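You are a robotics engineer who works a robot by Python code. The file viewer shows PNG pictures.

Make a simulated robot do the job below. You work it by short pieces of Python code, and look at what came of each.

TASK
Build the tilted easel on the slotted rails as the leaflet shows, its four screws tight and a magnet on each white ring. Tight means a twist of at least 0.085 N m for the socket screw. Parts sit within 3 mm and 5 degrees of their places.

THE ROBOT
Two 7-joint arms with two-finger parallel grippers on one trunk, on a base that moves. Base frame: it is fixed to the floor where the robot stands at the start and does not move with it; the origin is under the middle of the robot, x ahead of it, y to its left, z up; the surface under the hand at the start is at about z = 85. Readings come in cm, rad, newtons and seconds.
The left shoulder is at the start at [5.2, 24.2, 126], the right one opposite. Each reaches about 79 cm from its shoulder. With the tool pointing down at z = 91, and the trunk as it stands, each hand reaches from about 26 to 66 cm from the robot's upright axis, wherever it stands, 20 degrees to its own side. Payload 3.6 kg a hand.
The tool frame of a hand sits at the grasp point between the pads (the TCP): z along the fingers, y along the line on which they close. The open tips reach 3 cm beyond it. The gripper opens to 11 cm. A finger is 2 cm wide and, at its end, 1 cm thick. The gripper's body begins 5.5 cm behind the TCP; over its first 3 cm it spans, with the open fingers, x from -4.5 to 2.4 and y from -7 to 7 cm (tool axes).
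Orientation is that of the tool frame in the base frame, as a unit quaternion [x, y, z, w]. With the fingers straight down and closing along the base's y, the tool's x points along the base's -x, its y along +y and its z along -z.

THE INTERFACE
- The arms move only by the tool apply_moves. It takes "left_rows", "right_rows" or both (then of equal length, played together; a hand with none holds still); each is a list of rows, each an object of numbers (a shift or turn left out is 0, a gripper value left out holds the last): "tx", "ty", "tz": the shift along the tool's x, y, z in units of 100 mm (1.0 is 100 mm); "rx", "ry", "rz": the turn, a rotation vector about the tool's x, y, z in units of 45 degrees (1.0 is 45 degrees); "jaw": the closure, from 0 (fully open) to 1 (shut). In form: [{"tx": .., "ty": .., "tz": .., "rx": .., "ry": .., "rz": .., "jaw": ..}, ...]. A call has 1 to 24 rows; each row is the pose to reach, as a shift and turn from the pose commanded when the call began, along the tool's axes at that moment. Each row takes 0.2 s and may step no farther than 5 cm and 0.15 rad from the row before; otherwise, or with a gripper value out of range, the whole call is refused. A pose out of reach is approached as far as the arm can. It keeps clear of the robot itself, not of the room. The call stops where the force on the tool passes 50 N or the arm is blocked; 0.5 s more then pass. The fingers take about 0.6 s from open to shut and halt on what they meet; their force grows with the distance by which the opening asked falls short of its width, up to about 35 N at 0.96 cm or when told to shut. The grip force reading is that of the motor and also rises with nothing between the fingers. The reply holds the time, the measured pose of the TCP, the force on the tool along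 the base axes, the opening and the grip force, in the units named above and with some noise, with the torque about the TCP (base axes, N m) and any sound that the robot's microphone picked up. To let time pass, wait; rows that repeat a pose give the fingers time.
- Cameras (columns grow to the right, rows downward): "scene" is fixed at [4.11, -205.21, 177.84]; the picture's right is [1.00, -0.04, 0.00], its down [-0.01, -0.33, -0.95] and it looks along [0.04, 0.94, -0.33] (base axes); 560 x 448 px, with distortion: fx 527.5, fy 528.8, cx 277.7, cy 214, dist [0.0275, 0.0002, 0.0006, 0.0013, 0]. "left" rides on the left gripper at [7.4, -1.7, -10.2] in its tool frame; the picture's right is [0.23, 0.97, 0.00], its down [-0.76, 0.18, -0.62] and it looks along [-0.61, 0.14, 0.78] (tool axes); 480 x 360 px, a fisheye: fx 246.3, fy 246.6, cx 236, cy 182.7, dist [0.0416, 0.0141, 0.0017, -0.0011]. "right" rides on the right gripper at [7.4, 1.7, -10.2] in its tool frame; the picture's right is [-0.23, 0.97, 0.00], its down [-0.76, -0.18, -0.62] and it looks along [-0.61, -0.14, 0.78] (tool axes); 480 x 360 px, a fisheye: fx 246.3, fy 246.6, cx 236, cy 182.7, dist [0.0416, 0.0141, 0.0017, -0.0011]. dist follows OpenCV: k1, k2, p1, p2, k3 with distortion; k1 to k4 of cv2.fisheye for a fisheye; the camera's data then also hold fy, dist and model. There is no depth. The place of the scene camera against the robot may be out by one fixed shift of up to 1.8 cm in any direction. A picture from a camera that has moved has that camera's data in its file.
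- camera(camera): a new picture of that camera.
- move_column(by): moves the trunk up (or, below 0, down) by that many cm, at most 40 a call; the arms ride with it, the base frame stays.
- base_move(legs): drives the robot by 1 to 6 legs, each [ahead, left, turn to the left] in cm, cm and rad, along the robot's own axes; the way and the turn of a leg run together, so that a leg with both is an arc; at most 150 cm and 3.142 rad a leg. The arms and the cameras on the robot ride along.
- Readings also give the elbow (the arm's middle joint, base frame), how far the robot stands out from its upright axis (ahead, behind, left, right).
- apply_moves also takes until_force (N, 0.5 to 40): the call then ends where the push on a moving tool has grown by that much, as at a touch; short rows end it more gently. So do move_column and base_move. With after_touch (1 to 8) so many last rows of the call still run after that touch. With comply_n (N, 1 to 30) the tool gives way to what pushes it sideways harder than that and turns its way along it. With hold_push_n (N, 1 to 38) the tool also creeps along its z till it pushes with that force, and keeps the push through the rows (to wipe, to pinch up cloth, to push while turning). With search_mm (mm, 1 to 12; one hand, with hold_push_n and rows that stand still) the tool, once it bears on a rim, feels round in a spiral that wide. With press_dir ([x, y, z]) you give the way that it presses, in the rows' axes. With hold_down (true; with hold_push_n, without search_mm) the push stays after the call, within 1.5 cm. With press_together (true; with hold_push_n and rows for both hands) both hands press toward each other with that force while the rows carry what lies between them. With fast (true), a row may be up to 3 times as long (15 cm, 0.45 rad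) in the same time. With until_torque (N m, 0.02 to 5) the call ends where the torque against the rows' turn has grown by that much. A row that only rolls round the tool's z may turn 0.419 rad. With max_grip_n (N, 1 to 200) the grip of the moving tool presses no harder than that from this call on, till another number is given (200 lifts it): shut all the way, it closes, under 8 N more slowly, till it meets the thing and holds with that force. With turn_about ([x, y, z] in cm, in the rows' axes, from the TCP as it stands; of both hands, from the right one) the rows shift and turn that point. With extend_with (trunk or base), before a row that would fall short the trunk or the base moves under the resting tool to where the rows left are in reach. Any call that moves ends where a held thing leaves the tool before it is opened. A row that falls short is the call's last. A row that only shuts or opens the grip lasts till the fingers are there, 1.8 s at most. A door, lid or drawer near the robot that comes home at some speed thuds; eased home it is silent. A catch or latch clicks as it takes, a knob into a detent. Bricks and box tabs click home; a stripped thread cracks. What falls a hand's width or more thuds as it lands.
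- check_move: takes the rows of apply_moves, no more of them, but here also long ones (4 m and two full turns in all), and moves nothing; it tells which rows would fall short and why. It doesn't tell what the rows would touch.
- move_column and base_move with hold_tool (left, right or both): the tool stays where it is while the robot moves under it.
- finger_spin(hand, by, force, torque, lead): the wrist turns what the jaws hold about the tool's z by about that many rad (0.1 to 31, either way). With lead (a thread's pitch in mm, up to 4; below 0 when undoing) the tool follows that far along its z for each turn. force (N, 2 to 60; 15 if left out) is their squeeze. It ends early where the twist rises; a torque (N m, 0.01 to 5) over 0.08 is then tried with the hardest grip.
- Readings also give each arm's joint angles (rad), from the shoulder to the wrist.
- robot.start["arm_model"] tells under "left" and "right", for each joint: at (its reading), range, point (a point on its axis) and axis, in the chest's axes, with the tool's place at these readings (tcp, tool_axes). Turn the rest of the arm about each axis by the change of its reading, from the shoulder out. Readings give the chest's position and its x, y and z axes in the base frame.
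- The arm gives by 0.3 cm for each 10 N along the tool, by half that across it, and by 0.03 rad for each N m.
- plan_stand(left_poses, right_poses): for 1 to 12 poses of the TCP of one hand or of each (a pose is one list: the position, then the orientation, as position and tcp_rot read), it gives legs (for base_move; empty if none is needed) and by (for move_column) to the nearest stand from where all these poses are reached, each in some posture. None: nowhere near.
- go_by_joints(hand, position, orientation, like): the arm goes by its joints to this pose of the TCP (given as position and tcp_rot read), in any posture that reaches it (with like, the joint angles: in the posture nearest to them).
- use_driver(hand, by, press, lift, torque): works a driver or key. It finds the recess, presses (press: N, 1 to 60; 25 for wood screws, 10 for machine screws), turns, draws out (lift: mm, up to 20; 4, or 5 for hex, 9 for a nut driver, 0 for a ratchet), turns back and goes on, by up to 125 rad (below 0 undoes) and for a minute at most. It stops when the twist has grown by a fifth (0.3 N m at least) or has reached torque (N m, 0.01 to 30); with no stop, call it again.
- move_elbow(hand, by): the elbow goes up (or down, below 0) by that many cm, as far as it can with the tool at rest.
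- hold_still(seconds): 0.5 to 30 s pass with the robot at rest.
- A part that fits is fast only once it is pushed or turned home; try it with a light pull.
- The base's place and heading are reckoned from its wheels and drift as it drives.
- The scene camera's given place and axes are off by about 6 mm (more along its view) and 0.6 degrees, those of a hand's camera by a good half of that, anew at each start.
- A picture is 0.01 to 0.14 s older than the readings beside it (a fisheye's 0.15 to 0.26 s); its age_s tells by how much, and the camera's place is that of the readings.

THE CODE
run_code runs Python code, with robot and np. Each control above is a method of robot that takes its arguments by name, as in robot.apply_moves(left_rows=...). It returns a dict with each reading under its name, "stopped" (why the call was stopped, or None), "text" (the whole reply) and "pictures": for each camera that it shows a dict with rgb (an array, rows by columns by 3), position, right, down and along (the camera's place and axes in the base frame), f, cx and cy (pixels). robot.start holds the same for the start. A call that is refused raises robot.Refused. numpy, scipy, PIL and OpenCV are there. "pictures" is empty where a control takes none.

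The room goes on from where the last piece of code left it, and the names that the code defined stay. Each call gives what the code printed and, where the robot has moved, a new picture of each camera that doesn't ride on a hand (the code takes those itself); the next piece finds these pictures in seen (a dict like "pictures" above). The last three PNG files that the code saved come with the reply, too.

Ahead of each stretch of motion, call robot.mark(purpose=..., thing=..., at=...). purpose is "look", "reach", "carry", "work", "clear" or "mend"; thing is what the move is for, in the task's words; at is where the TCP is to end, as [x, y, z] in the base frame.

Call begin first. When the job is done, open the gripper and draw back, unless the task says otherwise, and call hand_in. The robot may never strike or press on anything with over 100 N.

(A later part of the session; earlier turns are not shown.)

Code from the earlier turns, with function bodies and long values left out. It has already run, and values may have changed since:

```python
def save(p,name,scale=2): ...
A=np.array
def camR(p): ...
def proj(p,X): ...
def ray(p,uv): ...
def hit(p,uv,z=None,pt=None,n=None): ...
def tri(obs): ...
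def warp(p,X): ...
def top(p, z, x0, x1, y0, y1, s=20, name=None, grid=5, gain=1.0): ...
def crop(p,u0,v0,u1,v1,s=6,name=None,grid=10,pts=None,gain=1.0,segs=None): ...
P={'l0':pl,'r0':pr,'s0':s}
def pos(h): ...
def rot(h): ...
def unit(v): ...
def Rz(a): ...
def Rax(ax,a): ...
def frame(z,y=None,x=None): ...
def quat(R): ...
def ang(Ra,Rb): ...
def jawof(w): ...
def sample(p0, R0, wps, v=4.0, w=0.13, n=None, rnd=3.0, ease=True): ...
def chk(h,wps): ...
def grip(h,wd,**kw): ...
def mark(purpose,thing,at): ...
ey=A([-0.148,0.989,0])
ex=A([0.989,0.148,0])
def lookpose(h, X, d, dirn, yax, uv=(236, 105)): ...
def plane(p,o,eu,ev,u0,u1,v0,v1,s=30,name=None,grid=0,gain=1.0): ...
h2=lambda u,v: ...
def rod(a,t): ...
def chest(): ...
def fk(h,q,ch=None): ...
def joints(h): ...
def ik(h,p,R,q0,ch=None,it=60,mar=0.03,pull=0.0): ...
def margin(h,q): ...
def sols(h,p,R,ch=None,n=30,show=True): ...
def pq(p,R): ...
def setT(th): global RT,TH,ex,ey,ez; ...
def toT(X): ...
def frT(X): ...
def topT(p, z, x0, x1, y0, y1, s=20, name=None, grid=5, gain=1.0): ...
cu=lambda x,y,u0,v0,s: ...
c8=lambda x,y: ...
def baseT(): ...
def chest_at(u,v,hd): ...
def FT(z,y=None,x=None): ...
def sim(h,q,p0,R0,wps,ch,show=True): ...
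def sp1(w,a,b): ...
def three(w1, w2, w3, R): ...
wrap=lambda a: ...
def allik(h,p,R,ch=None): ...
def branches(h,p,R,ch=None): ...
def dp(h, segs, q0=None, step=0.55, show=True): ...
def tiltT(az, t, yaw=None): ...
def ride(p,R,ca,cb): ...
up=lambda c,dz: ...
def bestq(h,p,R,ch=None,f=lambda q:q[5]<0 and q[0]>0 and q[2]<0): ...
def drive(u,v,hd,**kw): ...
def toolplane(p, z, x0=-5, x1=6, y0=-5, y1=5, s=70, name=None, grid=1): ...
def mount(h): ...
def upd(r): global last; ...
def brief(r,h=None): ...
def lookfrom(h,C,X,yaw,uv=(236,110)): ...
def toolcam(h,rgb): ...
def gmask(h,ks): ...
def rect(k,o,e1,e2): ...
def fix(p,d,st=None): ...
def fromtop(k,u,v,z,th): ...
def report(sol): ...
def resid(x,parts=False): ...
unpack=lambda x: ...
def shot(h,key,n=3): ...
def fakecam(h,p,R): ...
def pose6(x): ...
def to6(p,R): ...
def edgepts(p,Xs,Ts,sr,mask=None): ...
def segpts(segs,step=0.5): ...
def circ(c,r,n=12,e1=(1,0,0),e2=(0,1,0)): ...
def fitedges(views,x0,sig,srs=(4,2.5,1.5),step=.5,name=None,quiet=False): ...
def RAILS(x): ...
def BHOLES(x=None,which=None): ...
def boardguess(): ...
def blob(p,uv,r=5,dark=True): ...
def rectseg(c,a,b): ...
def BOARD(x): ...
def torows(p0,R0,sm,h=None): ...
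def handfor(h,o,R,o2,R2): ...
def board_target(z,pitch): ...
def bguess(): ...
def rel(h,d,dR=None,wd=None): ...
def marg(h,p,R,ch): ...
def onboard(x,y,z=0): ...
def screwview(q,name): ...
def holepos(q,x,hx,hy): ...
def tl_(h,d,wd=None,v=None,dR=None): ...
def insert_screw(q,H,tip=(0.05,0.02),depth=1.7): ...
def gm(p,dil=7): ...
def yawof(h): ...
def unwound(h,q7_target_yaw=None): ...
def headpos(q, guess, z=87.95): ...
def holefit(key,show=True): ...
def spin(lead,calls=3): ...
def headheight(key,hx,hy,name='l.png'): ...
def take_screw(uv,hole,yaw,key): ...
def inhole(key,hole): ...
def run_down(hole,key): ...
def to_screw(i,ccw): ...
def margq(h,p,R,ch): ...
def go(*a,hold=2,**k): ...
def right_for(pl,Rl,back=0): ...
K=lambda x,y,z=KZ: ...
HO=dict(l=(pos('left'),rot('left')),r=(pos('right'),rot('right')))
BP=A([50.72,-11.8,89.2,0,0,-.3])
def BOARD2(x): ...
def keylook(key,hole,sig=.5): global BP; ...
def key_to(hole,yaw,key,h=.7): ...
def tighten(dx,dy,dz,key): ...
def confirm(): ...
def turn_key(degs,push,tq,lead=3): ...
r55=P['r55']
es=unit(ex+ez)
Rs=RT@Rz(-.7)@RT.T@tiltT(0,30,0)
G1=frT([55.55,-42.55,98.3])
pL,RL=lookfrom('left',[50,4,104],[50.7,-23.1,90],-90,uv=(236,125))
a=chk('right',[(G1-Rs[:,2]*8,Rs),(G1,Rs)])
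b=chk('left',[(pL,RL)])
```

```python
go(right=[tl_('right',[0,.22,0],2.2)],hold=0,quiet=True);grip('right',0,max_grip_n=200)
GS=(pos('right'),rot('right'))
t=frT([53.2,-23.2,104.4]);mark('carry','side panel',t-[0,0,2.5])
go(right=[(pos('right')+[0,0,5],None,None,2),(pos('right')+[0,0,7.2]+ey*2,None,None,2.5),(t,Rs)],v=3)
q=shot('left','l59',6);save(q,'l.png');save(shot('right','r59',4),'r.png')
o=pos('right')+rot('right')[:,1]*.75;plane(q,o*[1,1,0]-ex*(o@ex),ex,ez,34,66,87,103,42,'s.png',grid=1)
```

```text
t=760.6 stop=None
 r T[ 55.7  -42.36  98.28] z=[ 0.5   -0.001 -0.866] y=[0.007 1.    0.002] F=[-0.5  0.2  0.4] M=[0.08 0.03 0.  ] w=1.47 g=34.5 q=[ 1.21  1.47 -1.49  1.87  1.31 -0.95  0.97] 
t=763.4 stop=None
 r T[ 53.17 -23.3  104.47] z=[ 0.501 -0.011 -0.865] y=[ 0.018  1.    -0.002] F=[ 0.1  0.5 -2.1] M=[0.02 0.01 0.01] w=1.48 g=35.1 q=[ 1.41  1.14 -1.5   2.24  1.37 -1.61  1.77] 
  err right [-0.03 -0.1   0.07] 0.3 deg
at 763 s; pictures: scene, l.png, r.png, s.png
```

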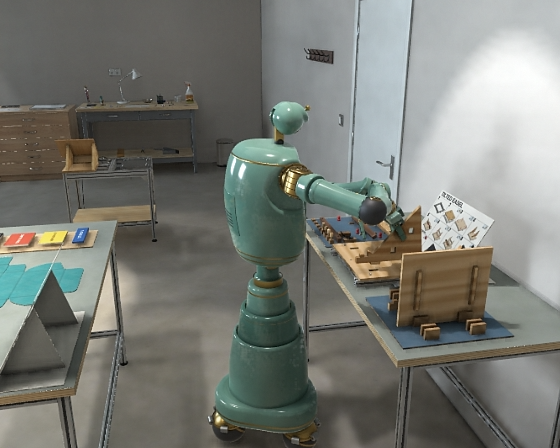

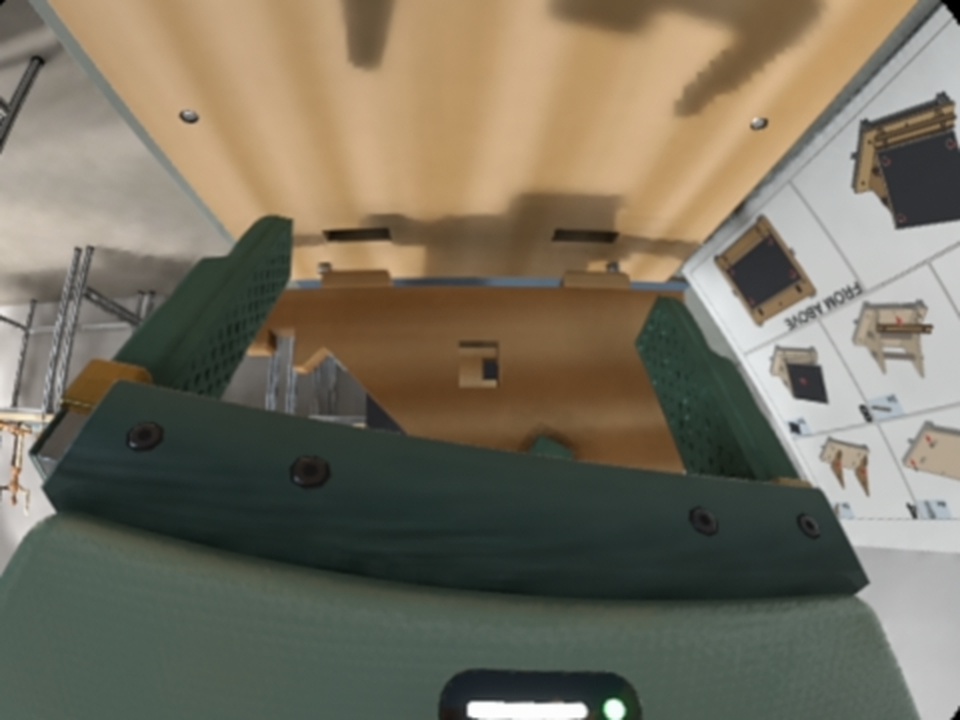

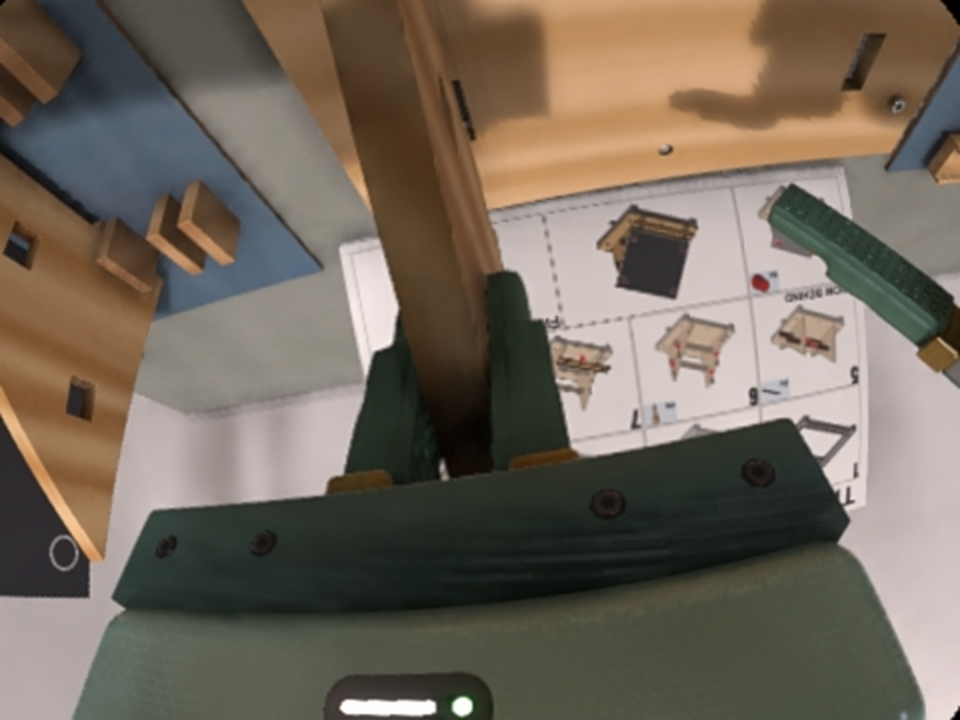

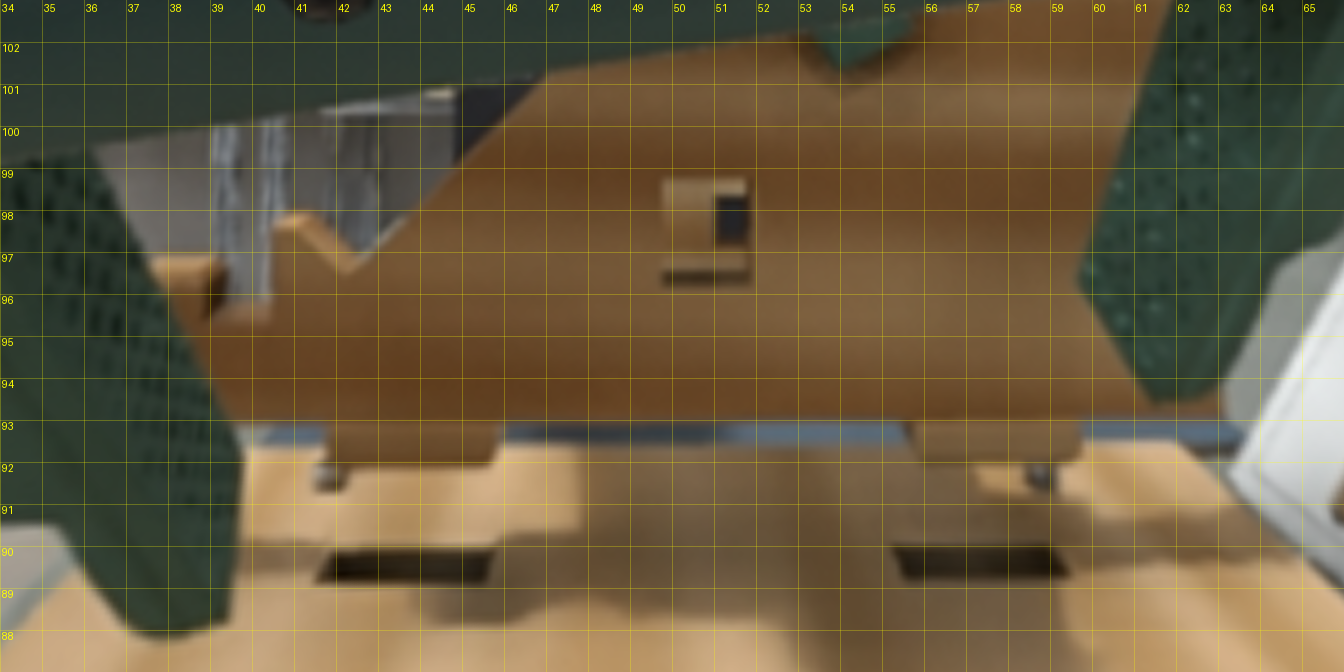

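```python
def BOARD3(x):
    s=[([15,-17,0],[15,17,0]),([-15,-17,0],[-15,17,0])]
    for a in(1,-1):
        s+=circ([a*12.5,0,0],.43,8)
        for b in(1,-1): s+=rectseg([a*7,b*11.5,0],2,.76)
    return s
BP=A([50.63,-11.7,89.27,0,0,-.68])
xl=fitedges([(P['l59'],BOARD3,gm(P['l59']))],BP,[.4,.4,.15,.2,.2,.4],srs=(2,1.5))
q=P['r59'];m=gm(q);m[:,140:228]=1
xr_=fitedges([(q,BOARD3,m)],BP,[.4,.4,.15,.2,.2,.4],srs=(4,2,1.5),name='s.png')
def panel_vs_slots(x,side,y0=0.):
    o,R=pose6(x);pr_,Rr_=pos('right'),rot('right')
    return [round(float(Rr_[:,1]@(o+R@A([a,side*11.5,0])-pr_))-y0,2) for a in(-7,7)]
print('slot y in tool: left cam',panel_vs_slots(xl,-1),'right cam',panel_vs_slots(xr_,-1))
o,R=pose6(xr_);plane(q,o,-R[:,1],R[:,0],8,15,2,12,90,'r.png',grid=.5)
plane(q,q['tp']+q['tR']@A([0,0,-1.8]),q['tR'][:,1],es,-2,2,-8,2,90,'l.png',grid=.25)
```

```text
fit [ 50.7  -11.7   89.23   0.03   0.03  -0.72] sd [0.03 0.04 0.01 0.1  0.12 0.12] n 134 med 0.08
fit [ 50.72 -11.8   89.3    0.04   0.01  -0.77] sd [0.07 0.05 0.06 0.17 0.18 0.23] n 87 med 0.08
slot y in tool: left cam [0.06, 0.13] right cam [-0.04, 0.02]
at 763 s; pictures: s.png, r.png, l.png
```

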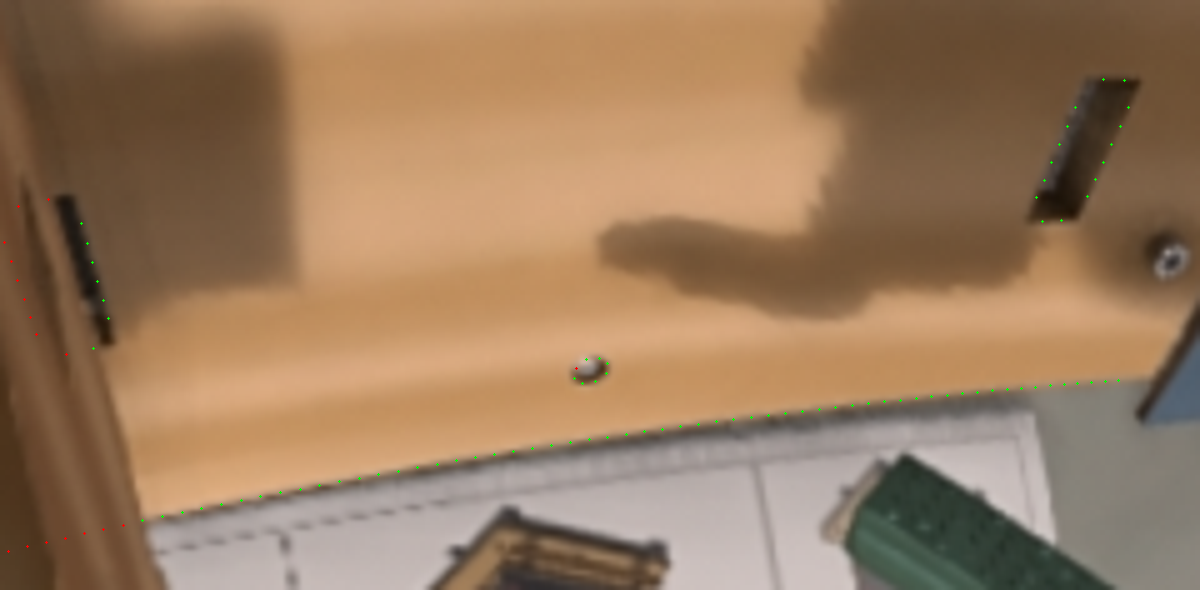

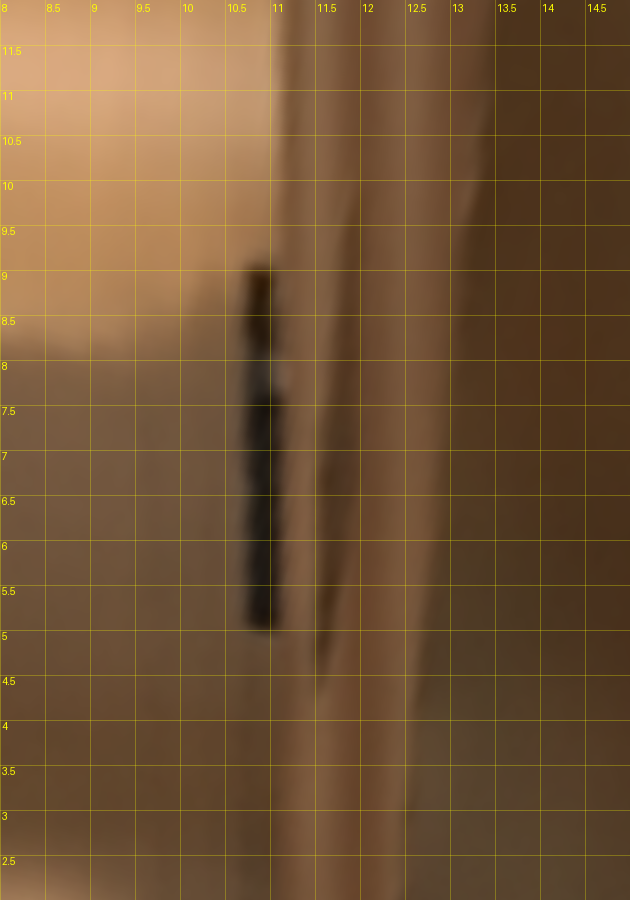

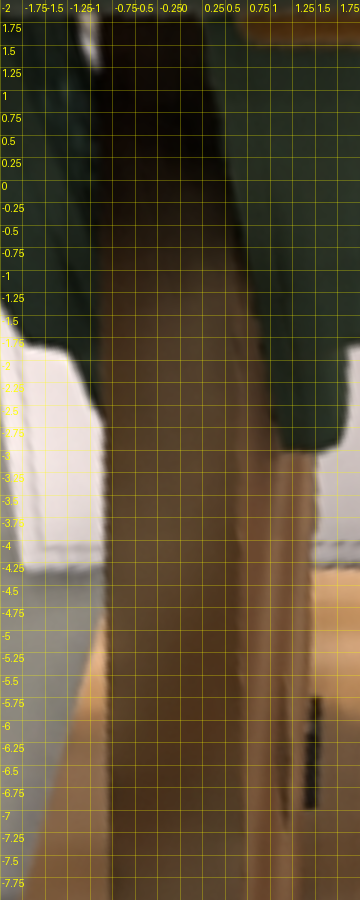

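```python
go(right=[rel('right',[-.22,.09,-2.25],Rz(.3))],v=1)
def tabview(key,side,name='s.png'):
    q=shot('left',key,6);x=fitedges([(q,BOARD3,gm(q))],BP,[.3,.3,.1,.2,.2,.3],srs=(2,1.5));o,R=pose6(x)
    plane(q,o+R@A([0,side*11.5+.76,0]),R[:,0],ez,-11,11,-1.5,3,60,name,grid=.5);return x
xl=tabview('l60',-1);print(panel_vs_slots(xl,-1))
q=shot('right','r60',4);m=gm(q);m[:,140:228]=1
xr_=fitedges([(q,BOARD3,m)],BP,[.4,.4,.15,.2,.2,.4],srs=(4,2,1.5));print(panel_vs_slots(xr_,-1,-.1))
```

```text
t=764.6 stop=None
 r T[ 52.9  -22.96 102.12] z=[ 0.5   -0.006 -0.866] y=[ 0.01   1.    -0.001] F=[-0.  -0.8 -1.1] M=[0.   0.01 0.03] w=1.48 g=35.0 q=[ 1.36  1.13 -1.52  2.22  1.29 -1.56  1.76] 
  err right [-0.04  0.25 -0.1 ] 0.2 deg
fit [ 50.68 -11.68  89.25   0.02  -0.02  -0.72] sd [0.03 0.04 0.01 0.11 0.13 0.12] n 124 med 0.08
[-0.2, -0.25]
fit [ 50.59 -11.57  89.2    0.05   0.06  -0.86] sd [0.08 0.05 0.06 0.17 0.18 0.24] n 86 med 0.10
[0.02, -0.05]
at 765 s; pictures: scene, s.png
```

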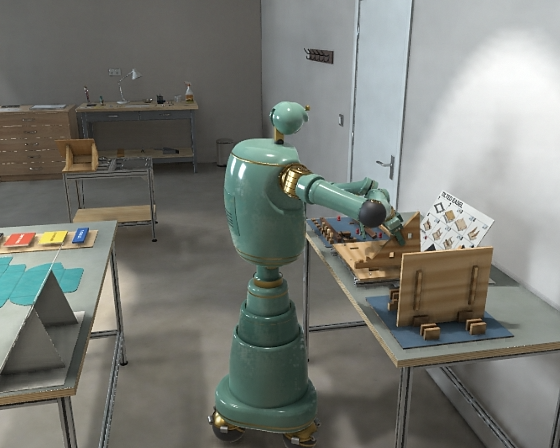

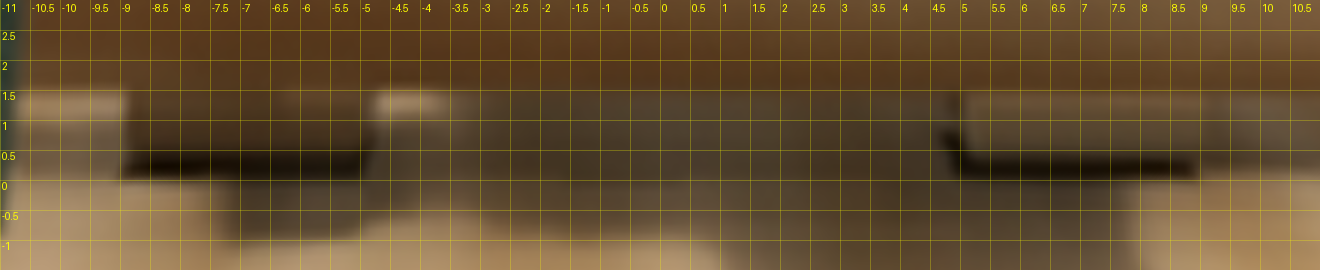

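```python
z0=pos('right')[2]
go(right=[rel('right',[-.06,0,-.2]),rel('right',[-.06,0,-1.75])],v=.3,until_force=8,ease=False,hold=1);print(z0-pos('right')[2])
xl=tabview('l61',-1)
```

```text
t=766.7 stop=stopped in row 7 (right hand): the force on the tool changed by as much as was asked; the commanded pose now lies on the row's line, as far along as the tool got
 r T[ 52.85 -22.93 100.69] z=[ 0.502 -0.013 -0.865] y=[ 0.011  1.    -0.009] F=[ 0.3  0.  -2.5] M=[-0.01  0.03  0.  ] w=1.48 g=35.1 q=[ 1.32  1.12 -1.53  2.21  1.24 -1.54  1.77] stopped in row 7 (right hand): the force on the tool changed by as much as was asked; the commanded pose now lies on the row's line, as far along as the tool got
  err right [0.   0.04 0.32] 0.5 deg
1.4309814168376107
fit [ 50.67 -11.71  89.29   0.02  -0.01  -0.75] sd [0.04 0.04 0.01 0.1  0.13 0.12] n 118 med 0.07
at 767 s; pictures: scene, s.png
```

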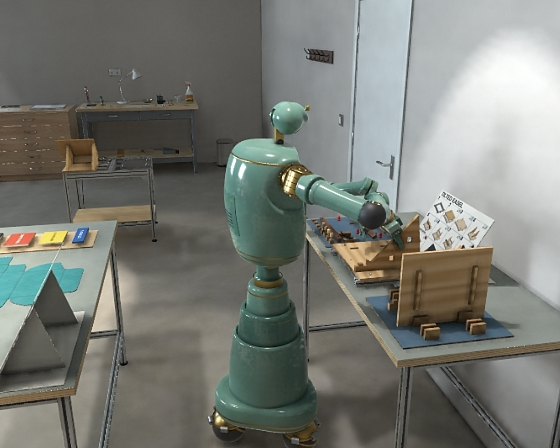

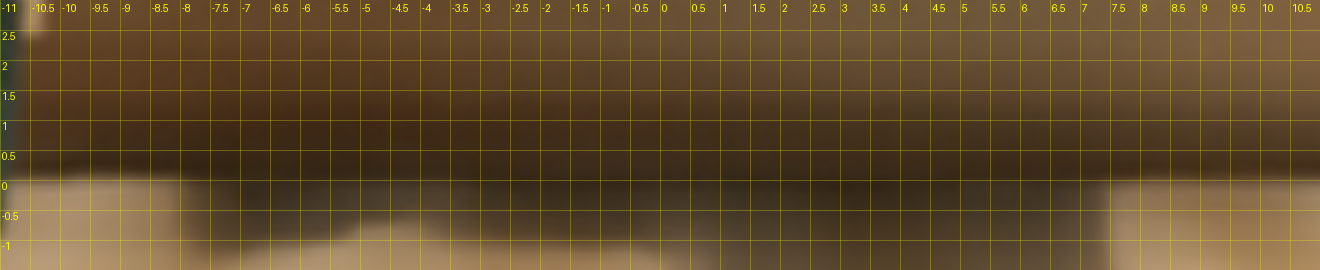

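```python
def press(h,n,dirn=(0,0,-1.),rows=7):
    p0=pos(h);r=upd(robot.apply_moves(**{h+'_rows':[dict(tx=0.)]*rows},hold_push_n=n,press_dir=(rot(h).T@frT(dirn)).tolist()));brief(r,h);print('moved',toT(pos(h)-p0),r.get(h+'_mean force'));return r
mark('work','side panel',pos('right'))
press('right',18)
xl=tabview('l62',-1)
```

```text
t=768.2 stop=None
 r T[ 52.84 -22.91 100.68] z=[ 0.503 -0.015 -0.864] y=[ 0.011  1.    -0.01 ] F=[ 0.9 -1.7 14.8] M=[-0.12  0.31  0.01] w=1.48 g=34.9 q=[ 1.32  1.12 -1.53  2.21  1.23 -1.54  1.77] 
moved [-0.002  0.019 -0.001] [1.5, -1.16, 14.56]
fit [ 50.59 -11.76  89.21  -0.04   0.02  -0.69] sd [0.04 0.04 0.01 0.1  0.13 0.12] n 120 med 0.07
at 768 s; pictures: scene, s.png
```

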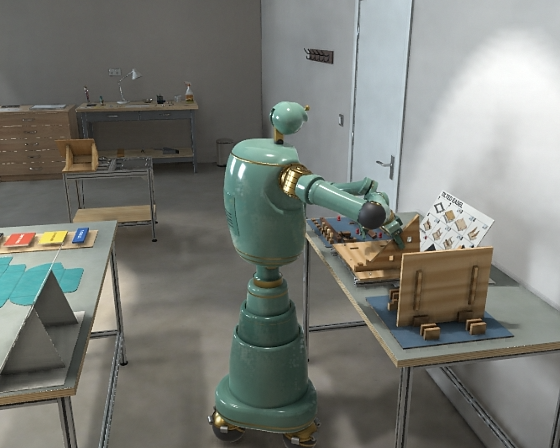

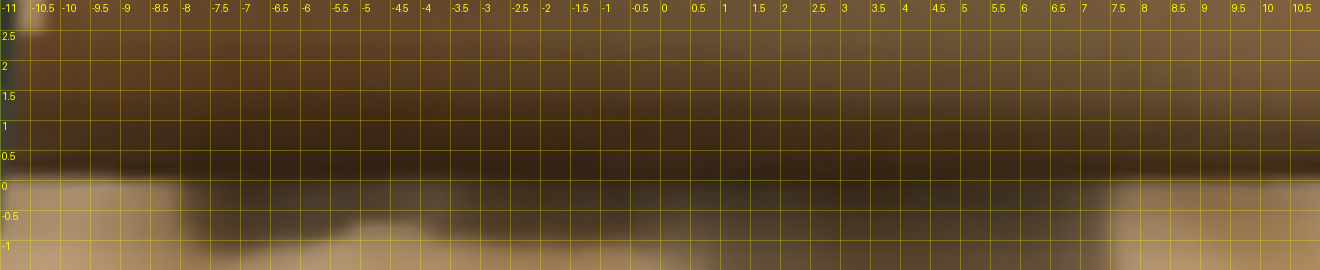

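```python
q=P['r55'];R_=q['tR']
for uv in[(153,511),(793,420),(113,600),(849,521)]:
    print([np.round(R_.T@(hit(q,h2(*uv),pt=q['tp']+R_[:,2]*z,n=R_[:,2])-q['tp']),2) for z in(-5.5,-6.5,-7.5)])
# left gripper seen by the right camera in the hand-over
q=P['r40'];pl_,Rl_=HO['l'];plane(q,pl_+Rl_@A([-2.4,0,0]),Rl_[:,1],-Rl_[:,2],-9,9,-4,20,45,'l.png',grid=1)
plane(P['r55'],frT([0,0,111.2]),-ey,ex,52,64,44,72,30,'r.png',grid=1)
plane(P['r59'],frT([0,-58,0]),ex,ez,50,72,84,114,25,'s.png',grid=1)
```

```text
[array([ 2.02, -5.72, -5.5 ]), array([ 3.23, -4.07, -6.5 ]), array([ 4.44, -2.42, -7.5 ])]
[array([ 1.94,  5.6 , -5.5 ]), array([ 3.17,  4.81, -6.5 ]), array([ 4.39,  4.01, -7.5 ])]
[array([ -2.03, -11.22,  -5.5 ]), array([ 0.05, -8.38, -6.5 ]), array([ 2.14, -5.54, -7.5 ])]
[array([-1.93,  8.03, -5.5 ]), array([ 0.13,  6.71, -6.5 ]), array([ 2.19,  5.4 , -7.5 ])]
at 768 s; pictures: l.png, r.png, s.png
```

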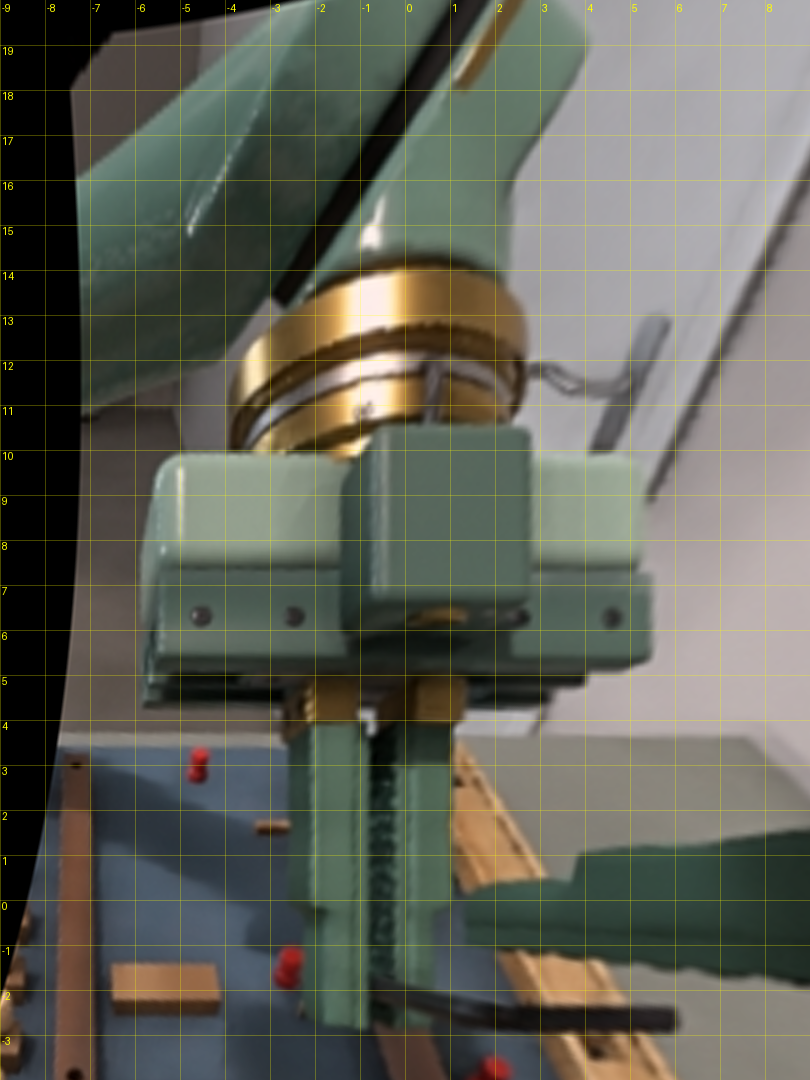

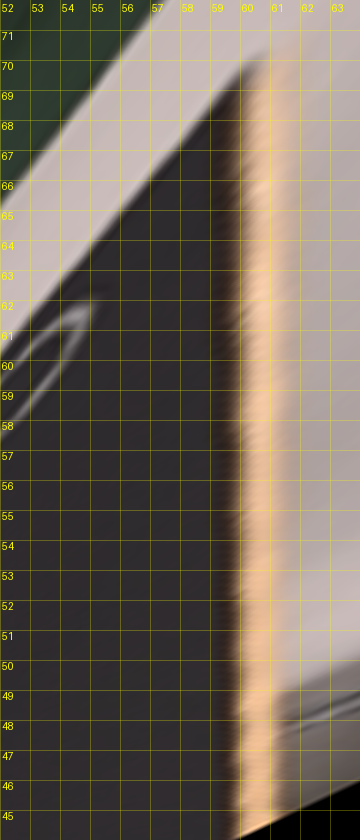

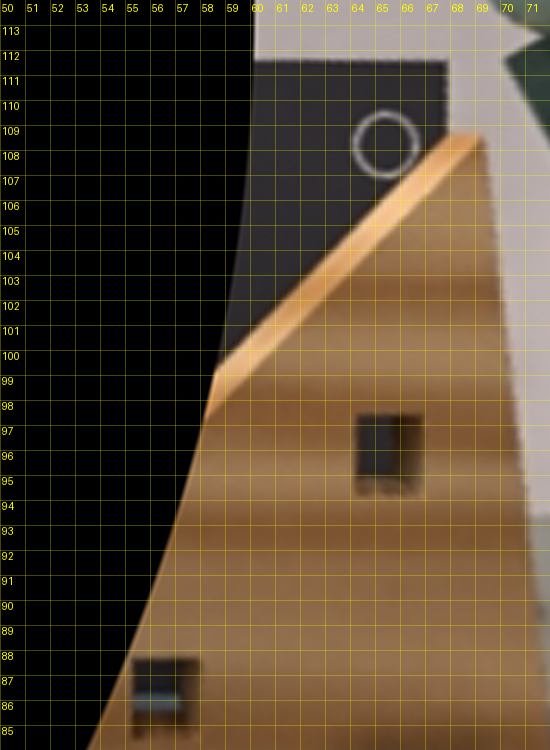

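```python
def track(h,wps,q=None,p0=None,R0=None):
    q=joints(h) if q is None else q;p0=pos(h) if p0 is None else p0;R0=rot(h) if R0 is None else R0;out=[]
    for p,R,_ in sample(p0,R0,wps,v=3,w=.1,ease=False):
        q,e,ea,pts=ik(h,p,R,q,it=25);out.append((q,pts,e))
    return out
def armdist(pts,boxes):
    # nearest distance of the arm's centre line (elbow..tool flange) to boxes in table axes
    X=toT(np.concatenate([np.linspace(pts[i],pts[i+1],8) for i in(3,4,5)]))
    return min(np.linalg.norm(np.maximum(0,np.maximum(A(lo)-X,X-A(hi))),axis=1).min() for lo,hi in boxes)
BB=[([38.8,-60.5,85],[70,-58.4,111.7])]
G2=frT([55.65,-50.45,98.3])
tr=track('right',[(pos('right')-Rs[:,2]*7,None),(G2-Rs[:,2]*9,Rs),(G2,Rs)])
print([round(armdist(t[1],BB),1) for t in tr]);print(np.round(toT(tr[-1][1])),tr[-1][0])
```

```text
[np.float64(16.7), np.float64(17.4), np.float64(18.3), np.float64(19.1), np.float64(19.3), np.float64(19.4), np.float64(19.5), np.float64(18.9), np.float64(17.7), np.float64(15.0), np.float64(12.3), np.float64(10.0), np.float64(8.7), np.float64(8.1), np.float64(8.0)]
[[ 12. -17. 127.]
 [ 12. -23. 127.]
 [ 14. -33. 127.]
 [ 19. -54. 125.]
 [ 28. -55. 122.]
 [ 46. -50. 115.]
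 [ 49. -50. 110.]] [ 1.308  1.533 -1.596  1.666  1.538 -0.818  0.586]
at 768 s; pictures: none, as the robot has not moved
```

```python
S1=(pos('right'),rot('right'))
mark('clear','side panel',pos('right')-Rs[:,2]*7)
go(right=[rel('right',[0,0,.45],wd=4.0),(pos('right')-Rs[:,2]*7+[0,0,.4],Rs,4.0,2.5)],ease=False,hold=0,quiet=True)
q=shot('left','l63',5);save(q,'l.png')
pL,RL=lookfrom('left',[50,27,104],[50.7,-.1,90],-90,uv=(236,125))
mark('reach','side panel',G2)
go(right=[(G2-Rs[:,2]*8,Rs),(G2,Rs,4.0,2)],left=[(pL,RL)])
q=shot('right','r63',4);save(q,'r.png');plane(q,q['tp']+q['tR']@A([0,0,-1.8]),q['tR'][:,1],es,-2,2,-8,2,90,'s.png',grid=.25)
```

```text
t=772.2 stop=None
 l T[ 49.97  14.67 100.52] z=[ 0.022 -0.611 -0.792] y=[ 0.976 -0.157  0.148] F=[ 0.5 -0.7 -0.4] M=[-0.   -0.01  0.  ] w=10.93 g=0.1 q=[ 0.92  0.63 -0.89  1.73  1.97 -1.61 -0.56]
 r T[ 55.63 -50.46  98.21] z=[ 0.499 -0.006 -0.867] y=[0.016 1.    0.002] F=[ 0.7  0.4 -0.2] M=[ 0.02 -0.02 -0.01] w=3.99 g=0.1 q=[ 1.2   1.53 -1.48  1.66  1.54 -0.83  0.58] 
  err left [-0.16 -0.13  0.11] 0.2 deg
  err right [-0.02 -0.01 -0.09] 0.2 deg
at 772 s; pictures: scene, l.png, r.png, s.png
```

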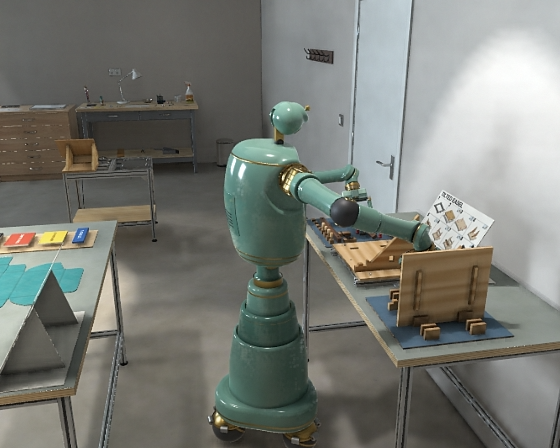

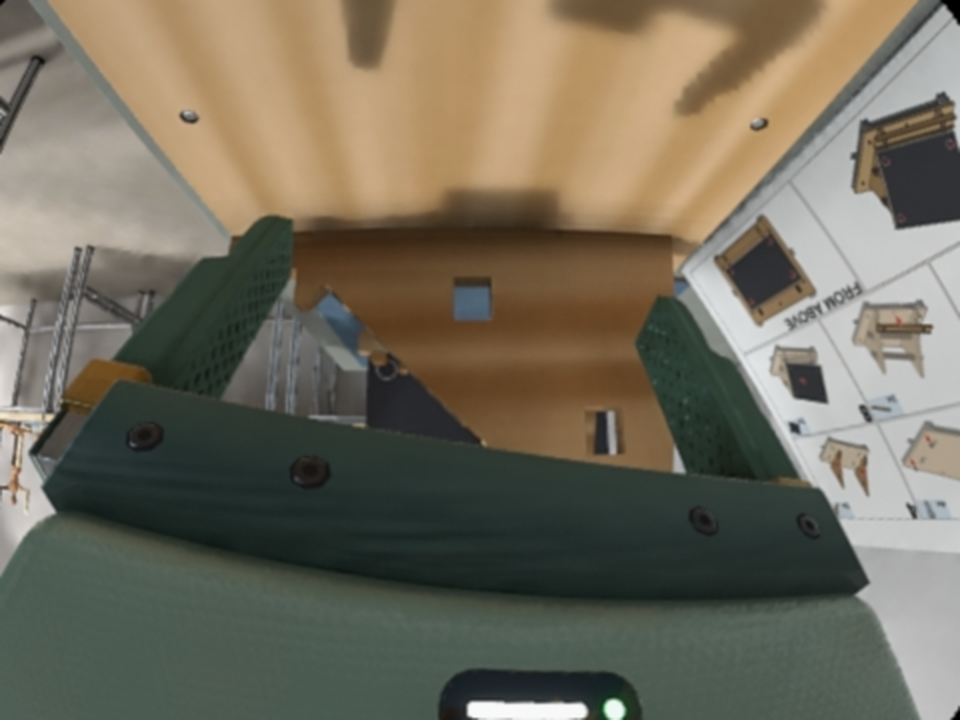

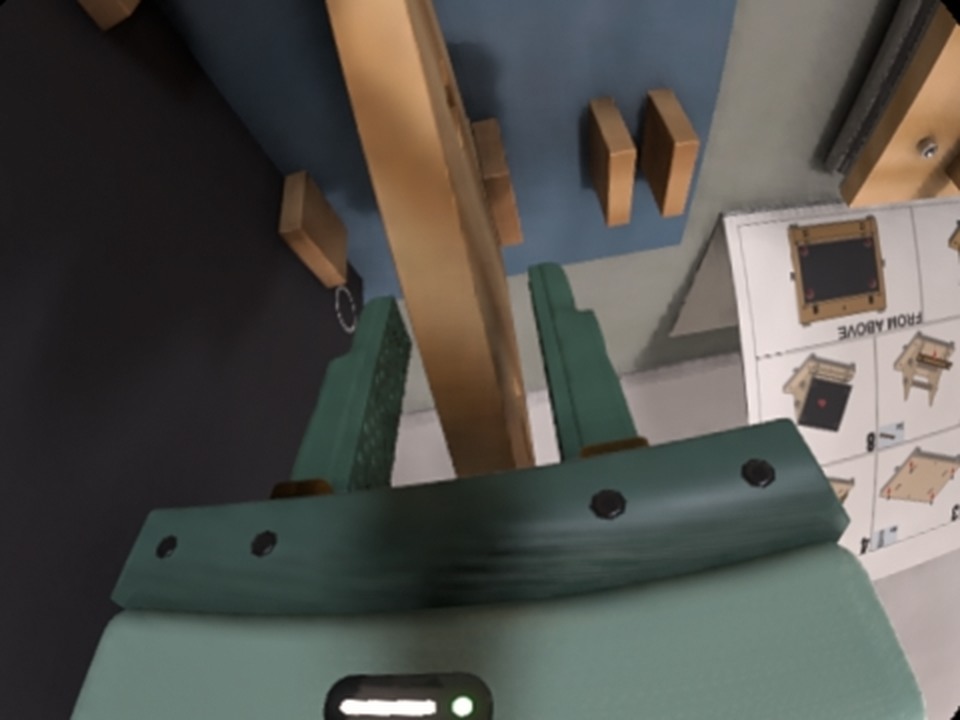

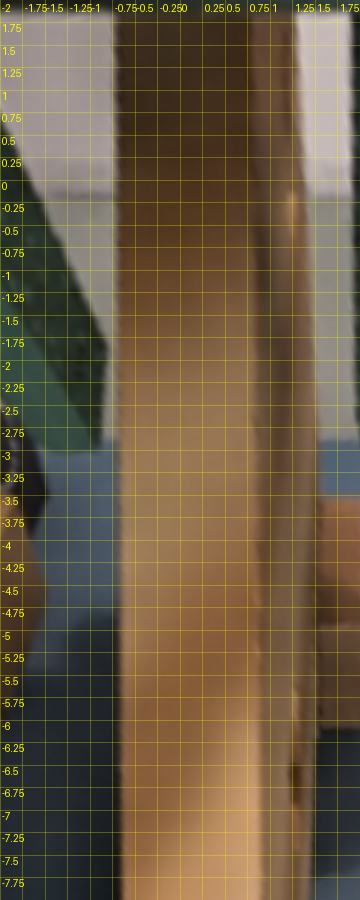

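```python
p0=pos('right')+rot('right')[:,1]*.19;t=frT([53.1,-.15,103.6])
wps=[(p0+[0,0,5],Rs,None,2),(frT([52,-44,122]),Rs),(frT([51,-35,126]),Rs),(frT([51,-10,126]),Rs),(frT([52,-2,121]),Rs),(t+[0,0,4],Rs),(t,Rs,None,2)]
c=chk('right',wps)
if 'every row' in c['text']:
    go(right=[tl_('right',[0,.19,0],2.2)],hold=0,quiet=True);grip('right',0)
    mark('carry','side panel',t-[0,0,2.8]);go(right=wps,v=3.8)
    xl=tabview('l64',1);print(panel_vs_slots(xl,1))
    q=shot('right','r64',4);m=gm(q);m[:,140:228]=1
    xr_=fitedges([(q,BOARD3,m)],BP,[.4,.4,.15,.2,.2,.4],srs=(4,2,1.5),name='l.png');print(panel_vs_slots(xr_,1,-.1));save(q,'r.png')
```

```text
right 15 rows: every row is in reach
t=773.5 stop=None
 r T[ 55.61 -50.27  98.42] z=[ 0.498 -0.007 -0.867] y=[0.017 1.    0.001] F=[ 1.6 -0.6  1.6] M=[-0.03 -0.01  0.07] w=1.47 g=35.6 q=[ 1.2   1.53 -1.48  1.67  1.54 -0.83  0.59] 
t=780.9 stop=None
 r T[ 52.82  -0.02 103.84] z=[ 0.501 -0.005 -0.865] y=[0.011 1.    0.   ] F=[ 0.7  0.3 -1.7] M=[-0.01  0.04 -0.01] w=1.48 g=35.1 q=[ 1.46  0.37 -1.57  1.92  1.51 -1.98  2.3 ] 
  err right [-0.28  0.13  0.24] 0.1 deg
fit [ 50.45 -11.73  89.23  -0.08  -0.01  -0.85] sd [0.05 0.07 0.04 0.15 0.13 0.17] n 92 med 0.16
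[-0.21, -0.27]
fit [ 50.48 -11.75  89.26   0.02   0.01  -0.76] sd [0.1  0.06 0.07 0.17 0.2  0.25] n 53 med 0.18
[-0.14, -0.18]
at 781 s; pictures: scene, s.png, l.png, r.png
```

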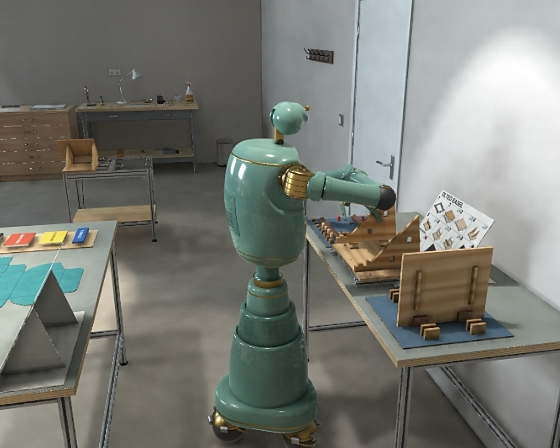

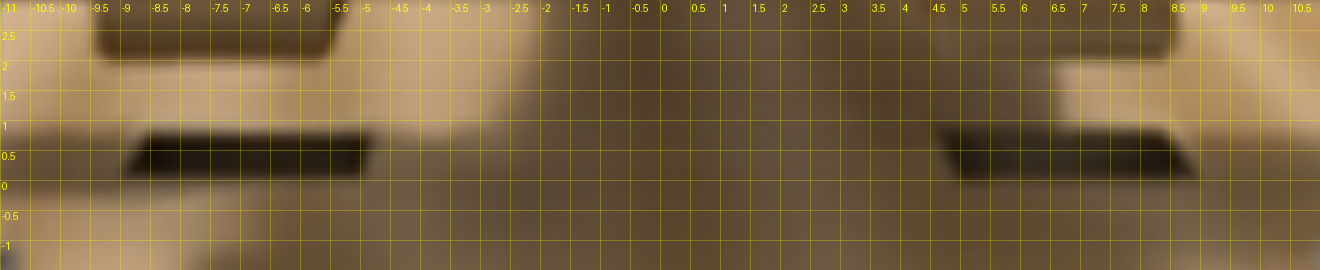

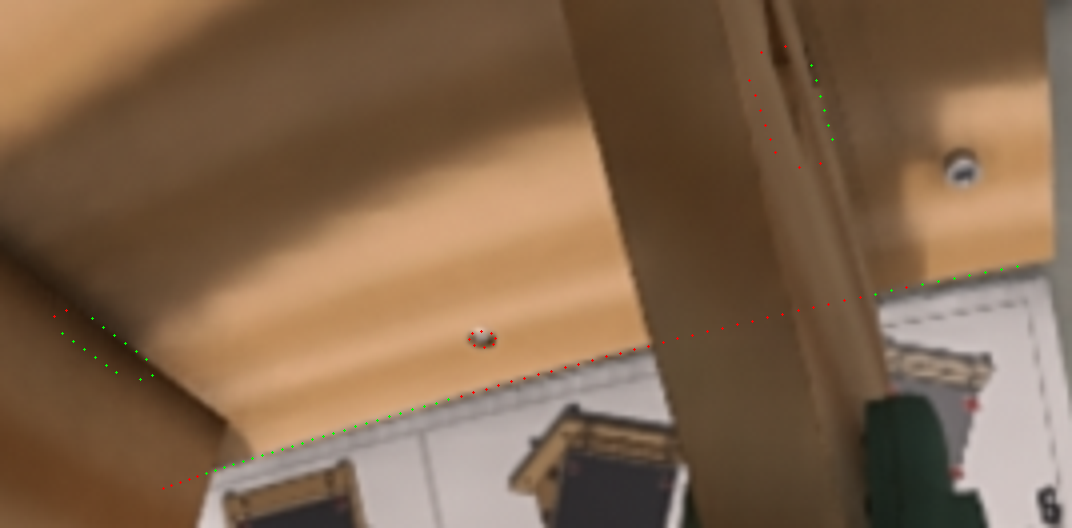

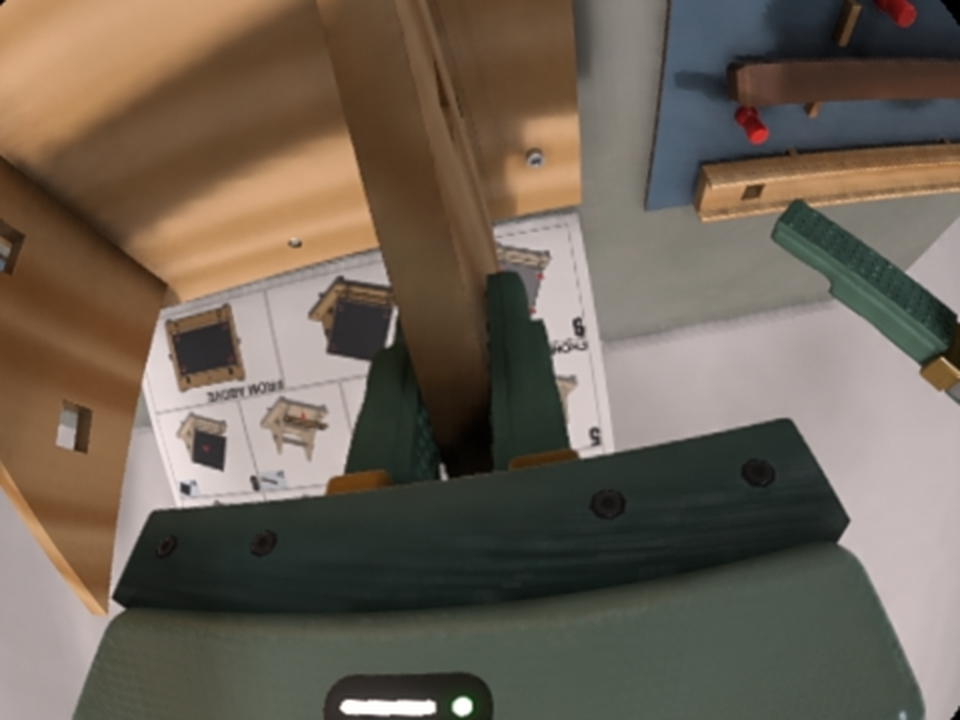

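```python
go(right=[rel('right',[.36,-.17,-1.65],Rz(-.12))],v=1)
xl=tabview('l65',1);print(panel_vs_slots(xl,1))
def BOARD4(x): return [([15,-9,0],[15,17,0]),([0,18,0],[14.5,18,0])]+circ([12.5,0,0],.43,8)+circ([10,15.5,.6],.5,8)
q=shot('right','r65',4);m=gm(q);m[:,160:246]=1
xr_=fitedges([(q,BOARD4,m)],BP,[.4,.4,.1,.2,.2,.3],srs=(4,2,1.5),name='l.png');print(panel_vs_slots(xr_,1,-.1))
o,R=pose6(xr_);plane(q,o,-R[:,1],R[:,0],-15,-8,2,12,90,'r.png',grid=.5)
```

```text
t=781.8 stop=None
 r T[ 53.26  -0.15 102.19] z=[ 0.503 -0.004 -0.865] y=[0.011 1.    0.001] F=[ 0.8 -0.2 -2.6] M=[ 0.02 -0.    0.02] w=1.48 g=34.7 q=[ 1.42  0.37 -1.57  1.9   1.45 -1.94  2.27] 
  err right [0.08 0.04 0.01] 0.1 deg
fit [ 50.5  -11.79  89.24  -0.06   0.03  -0.65] sd [0.05 0.08 0.04 0.16 0.15 0.18] n 86 med 0.17
[-0.19, -0.19]
fit [ 50.56 -11.7   89.28   0.02  -0.01  -0.74] sd [0.08 0.04 0.07 0.15 0.18 0.17] n 71 med 0.13
[0.01, -0.01]
at 782 s; pictures: scene, s.png, l.png, r.png
```

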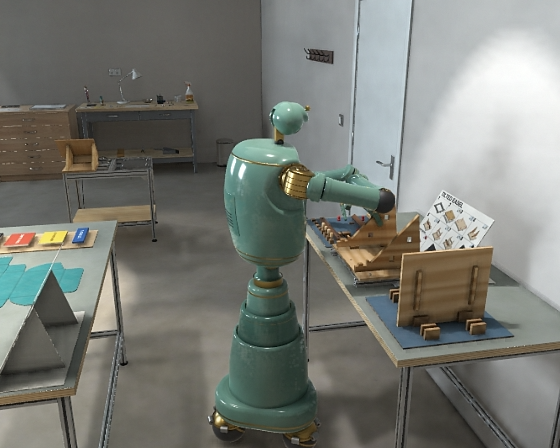

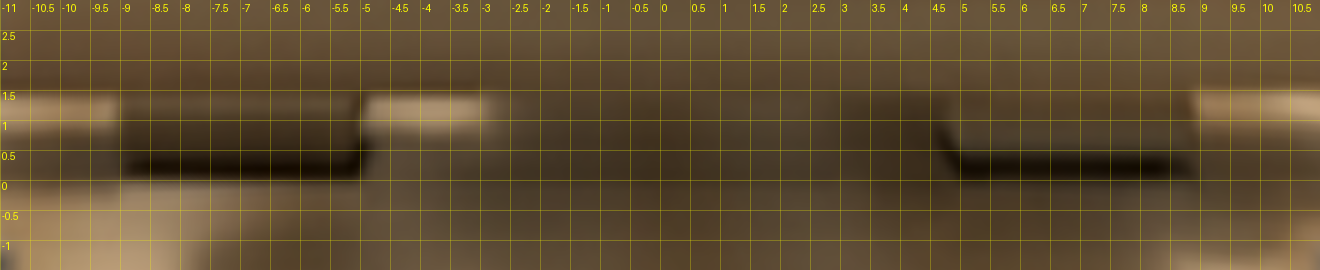

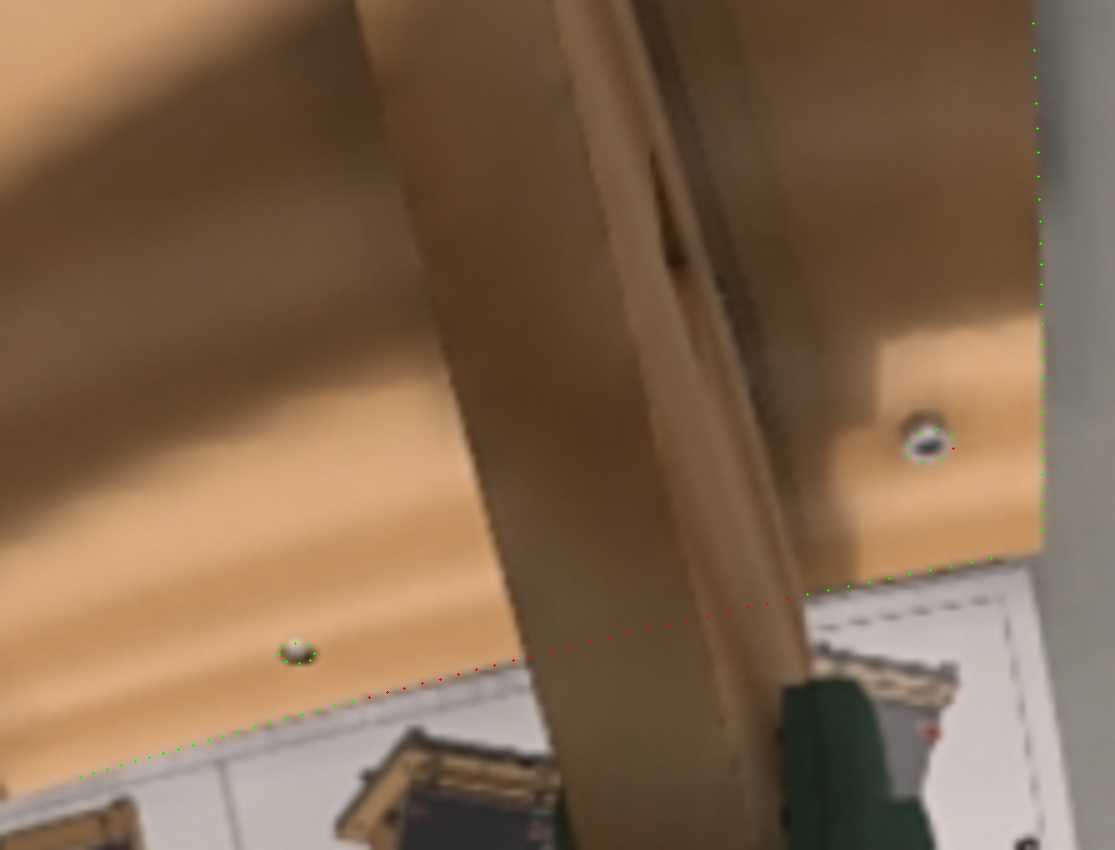

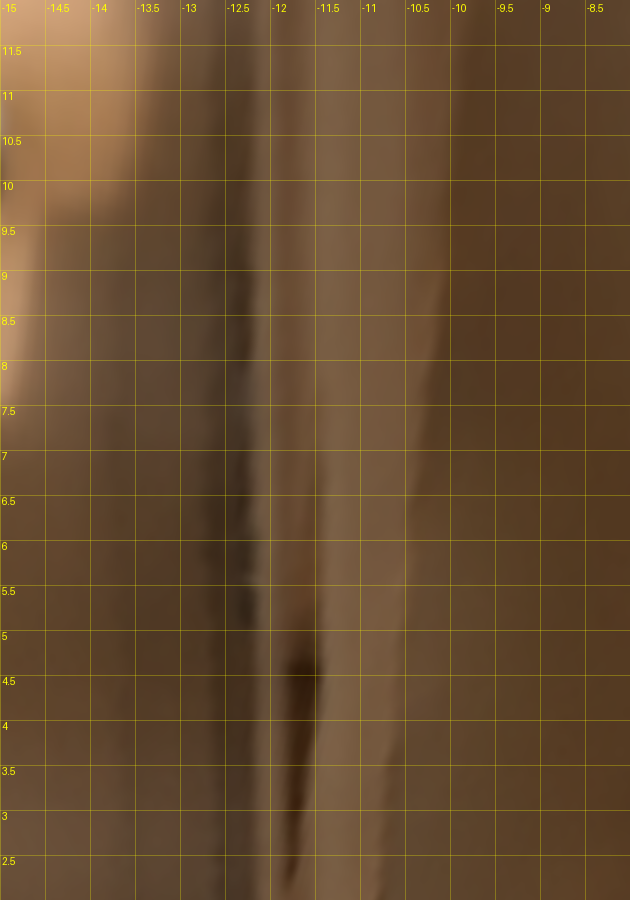

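```python
mark('carry','side panel',pos('right')+frT([.07,0,0])-frT([0,0,0])+[0,0,-1.45])
r=go(right=[rel('right',[.07,0,-.2]),rel('right',[.07,0,-1.75])],v=.3,until_force=8,ease=False,hold=1)
print(toT(pos('right')))
import inspect
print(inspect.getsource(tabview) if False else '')
```

```text
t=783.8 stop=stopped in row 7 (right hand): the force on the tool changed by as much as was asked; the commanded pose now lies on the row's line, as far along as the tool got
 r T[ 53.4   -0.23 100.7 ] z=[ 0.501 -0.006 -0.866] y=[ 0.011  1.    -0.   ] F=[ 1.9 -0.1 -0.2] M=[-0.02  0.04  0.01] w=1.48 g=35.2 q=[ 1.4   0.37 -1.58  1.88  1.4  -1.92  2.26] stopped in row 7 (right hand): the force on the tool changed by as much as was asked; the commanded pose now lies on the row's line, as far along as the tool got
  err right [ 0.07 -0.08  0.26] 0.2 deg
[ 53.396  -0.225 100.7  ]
at 784 s; pictures: scene
```

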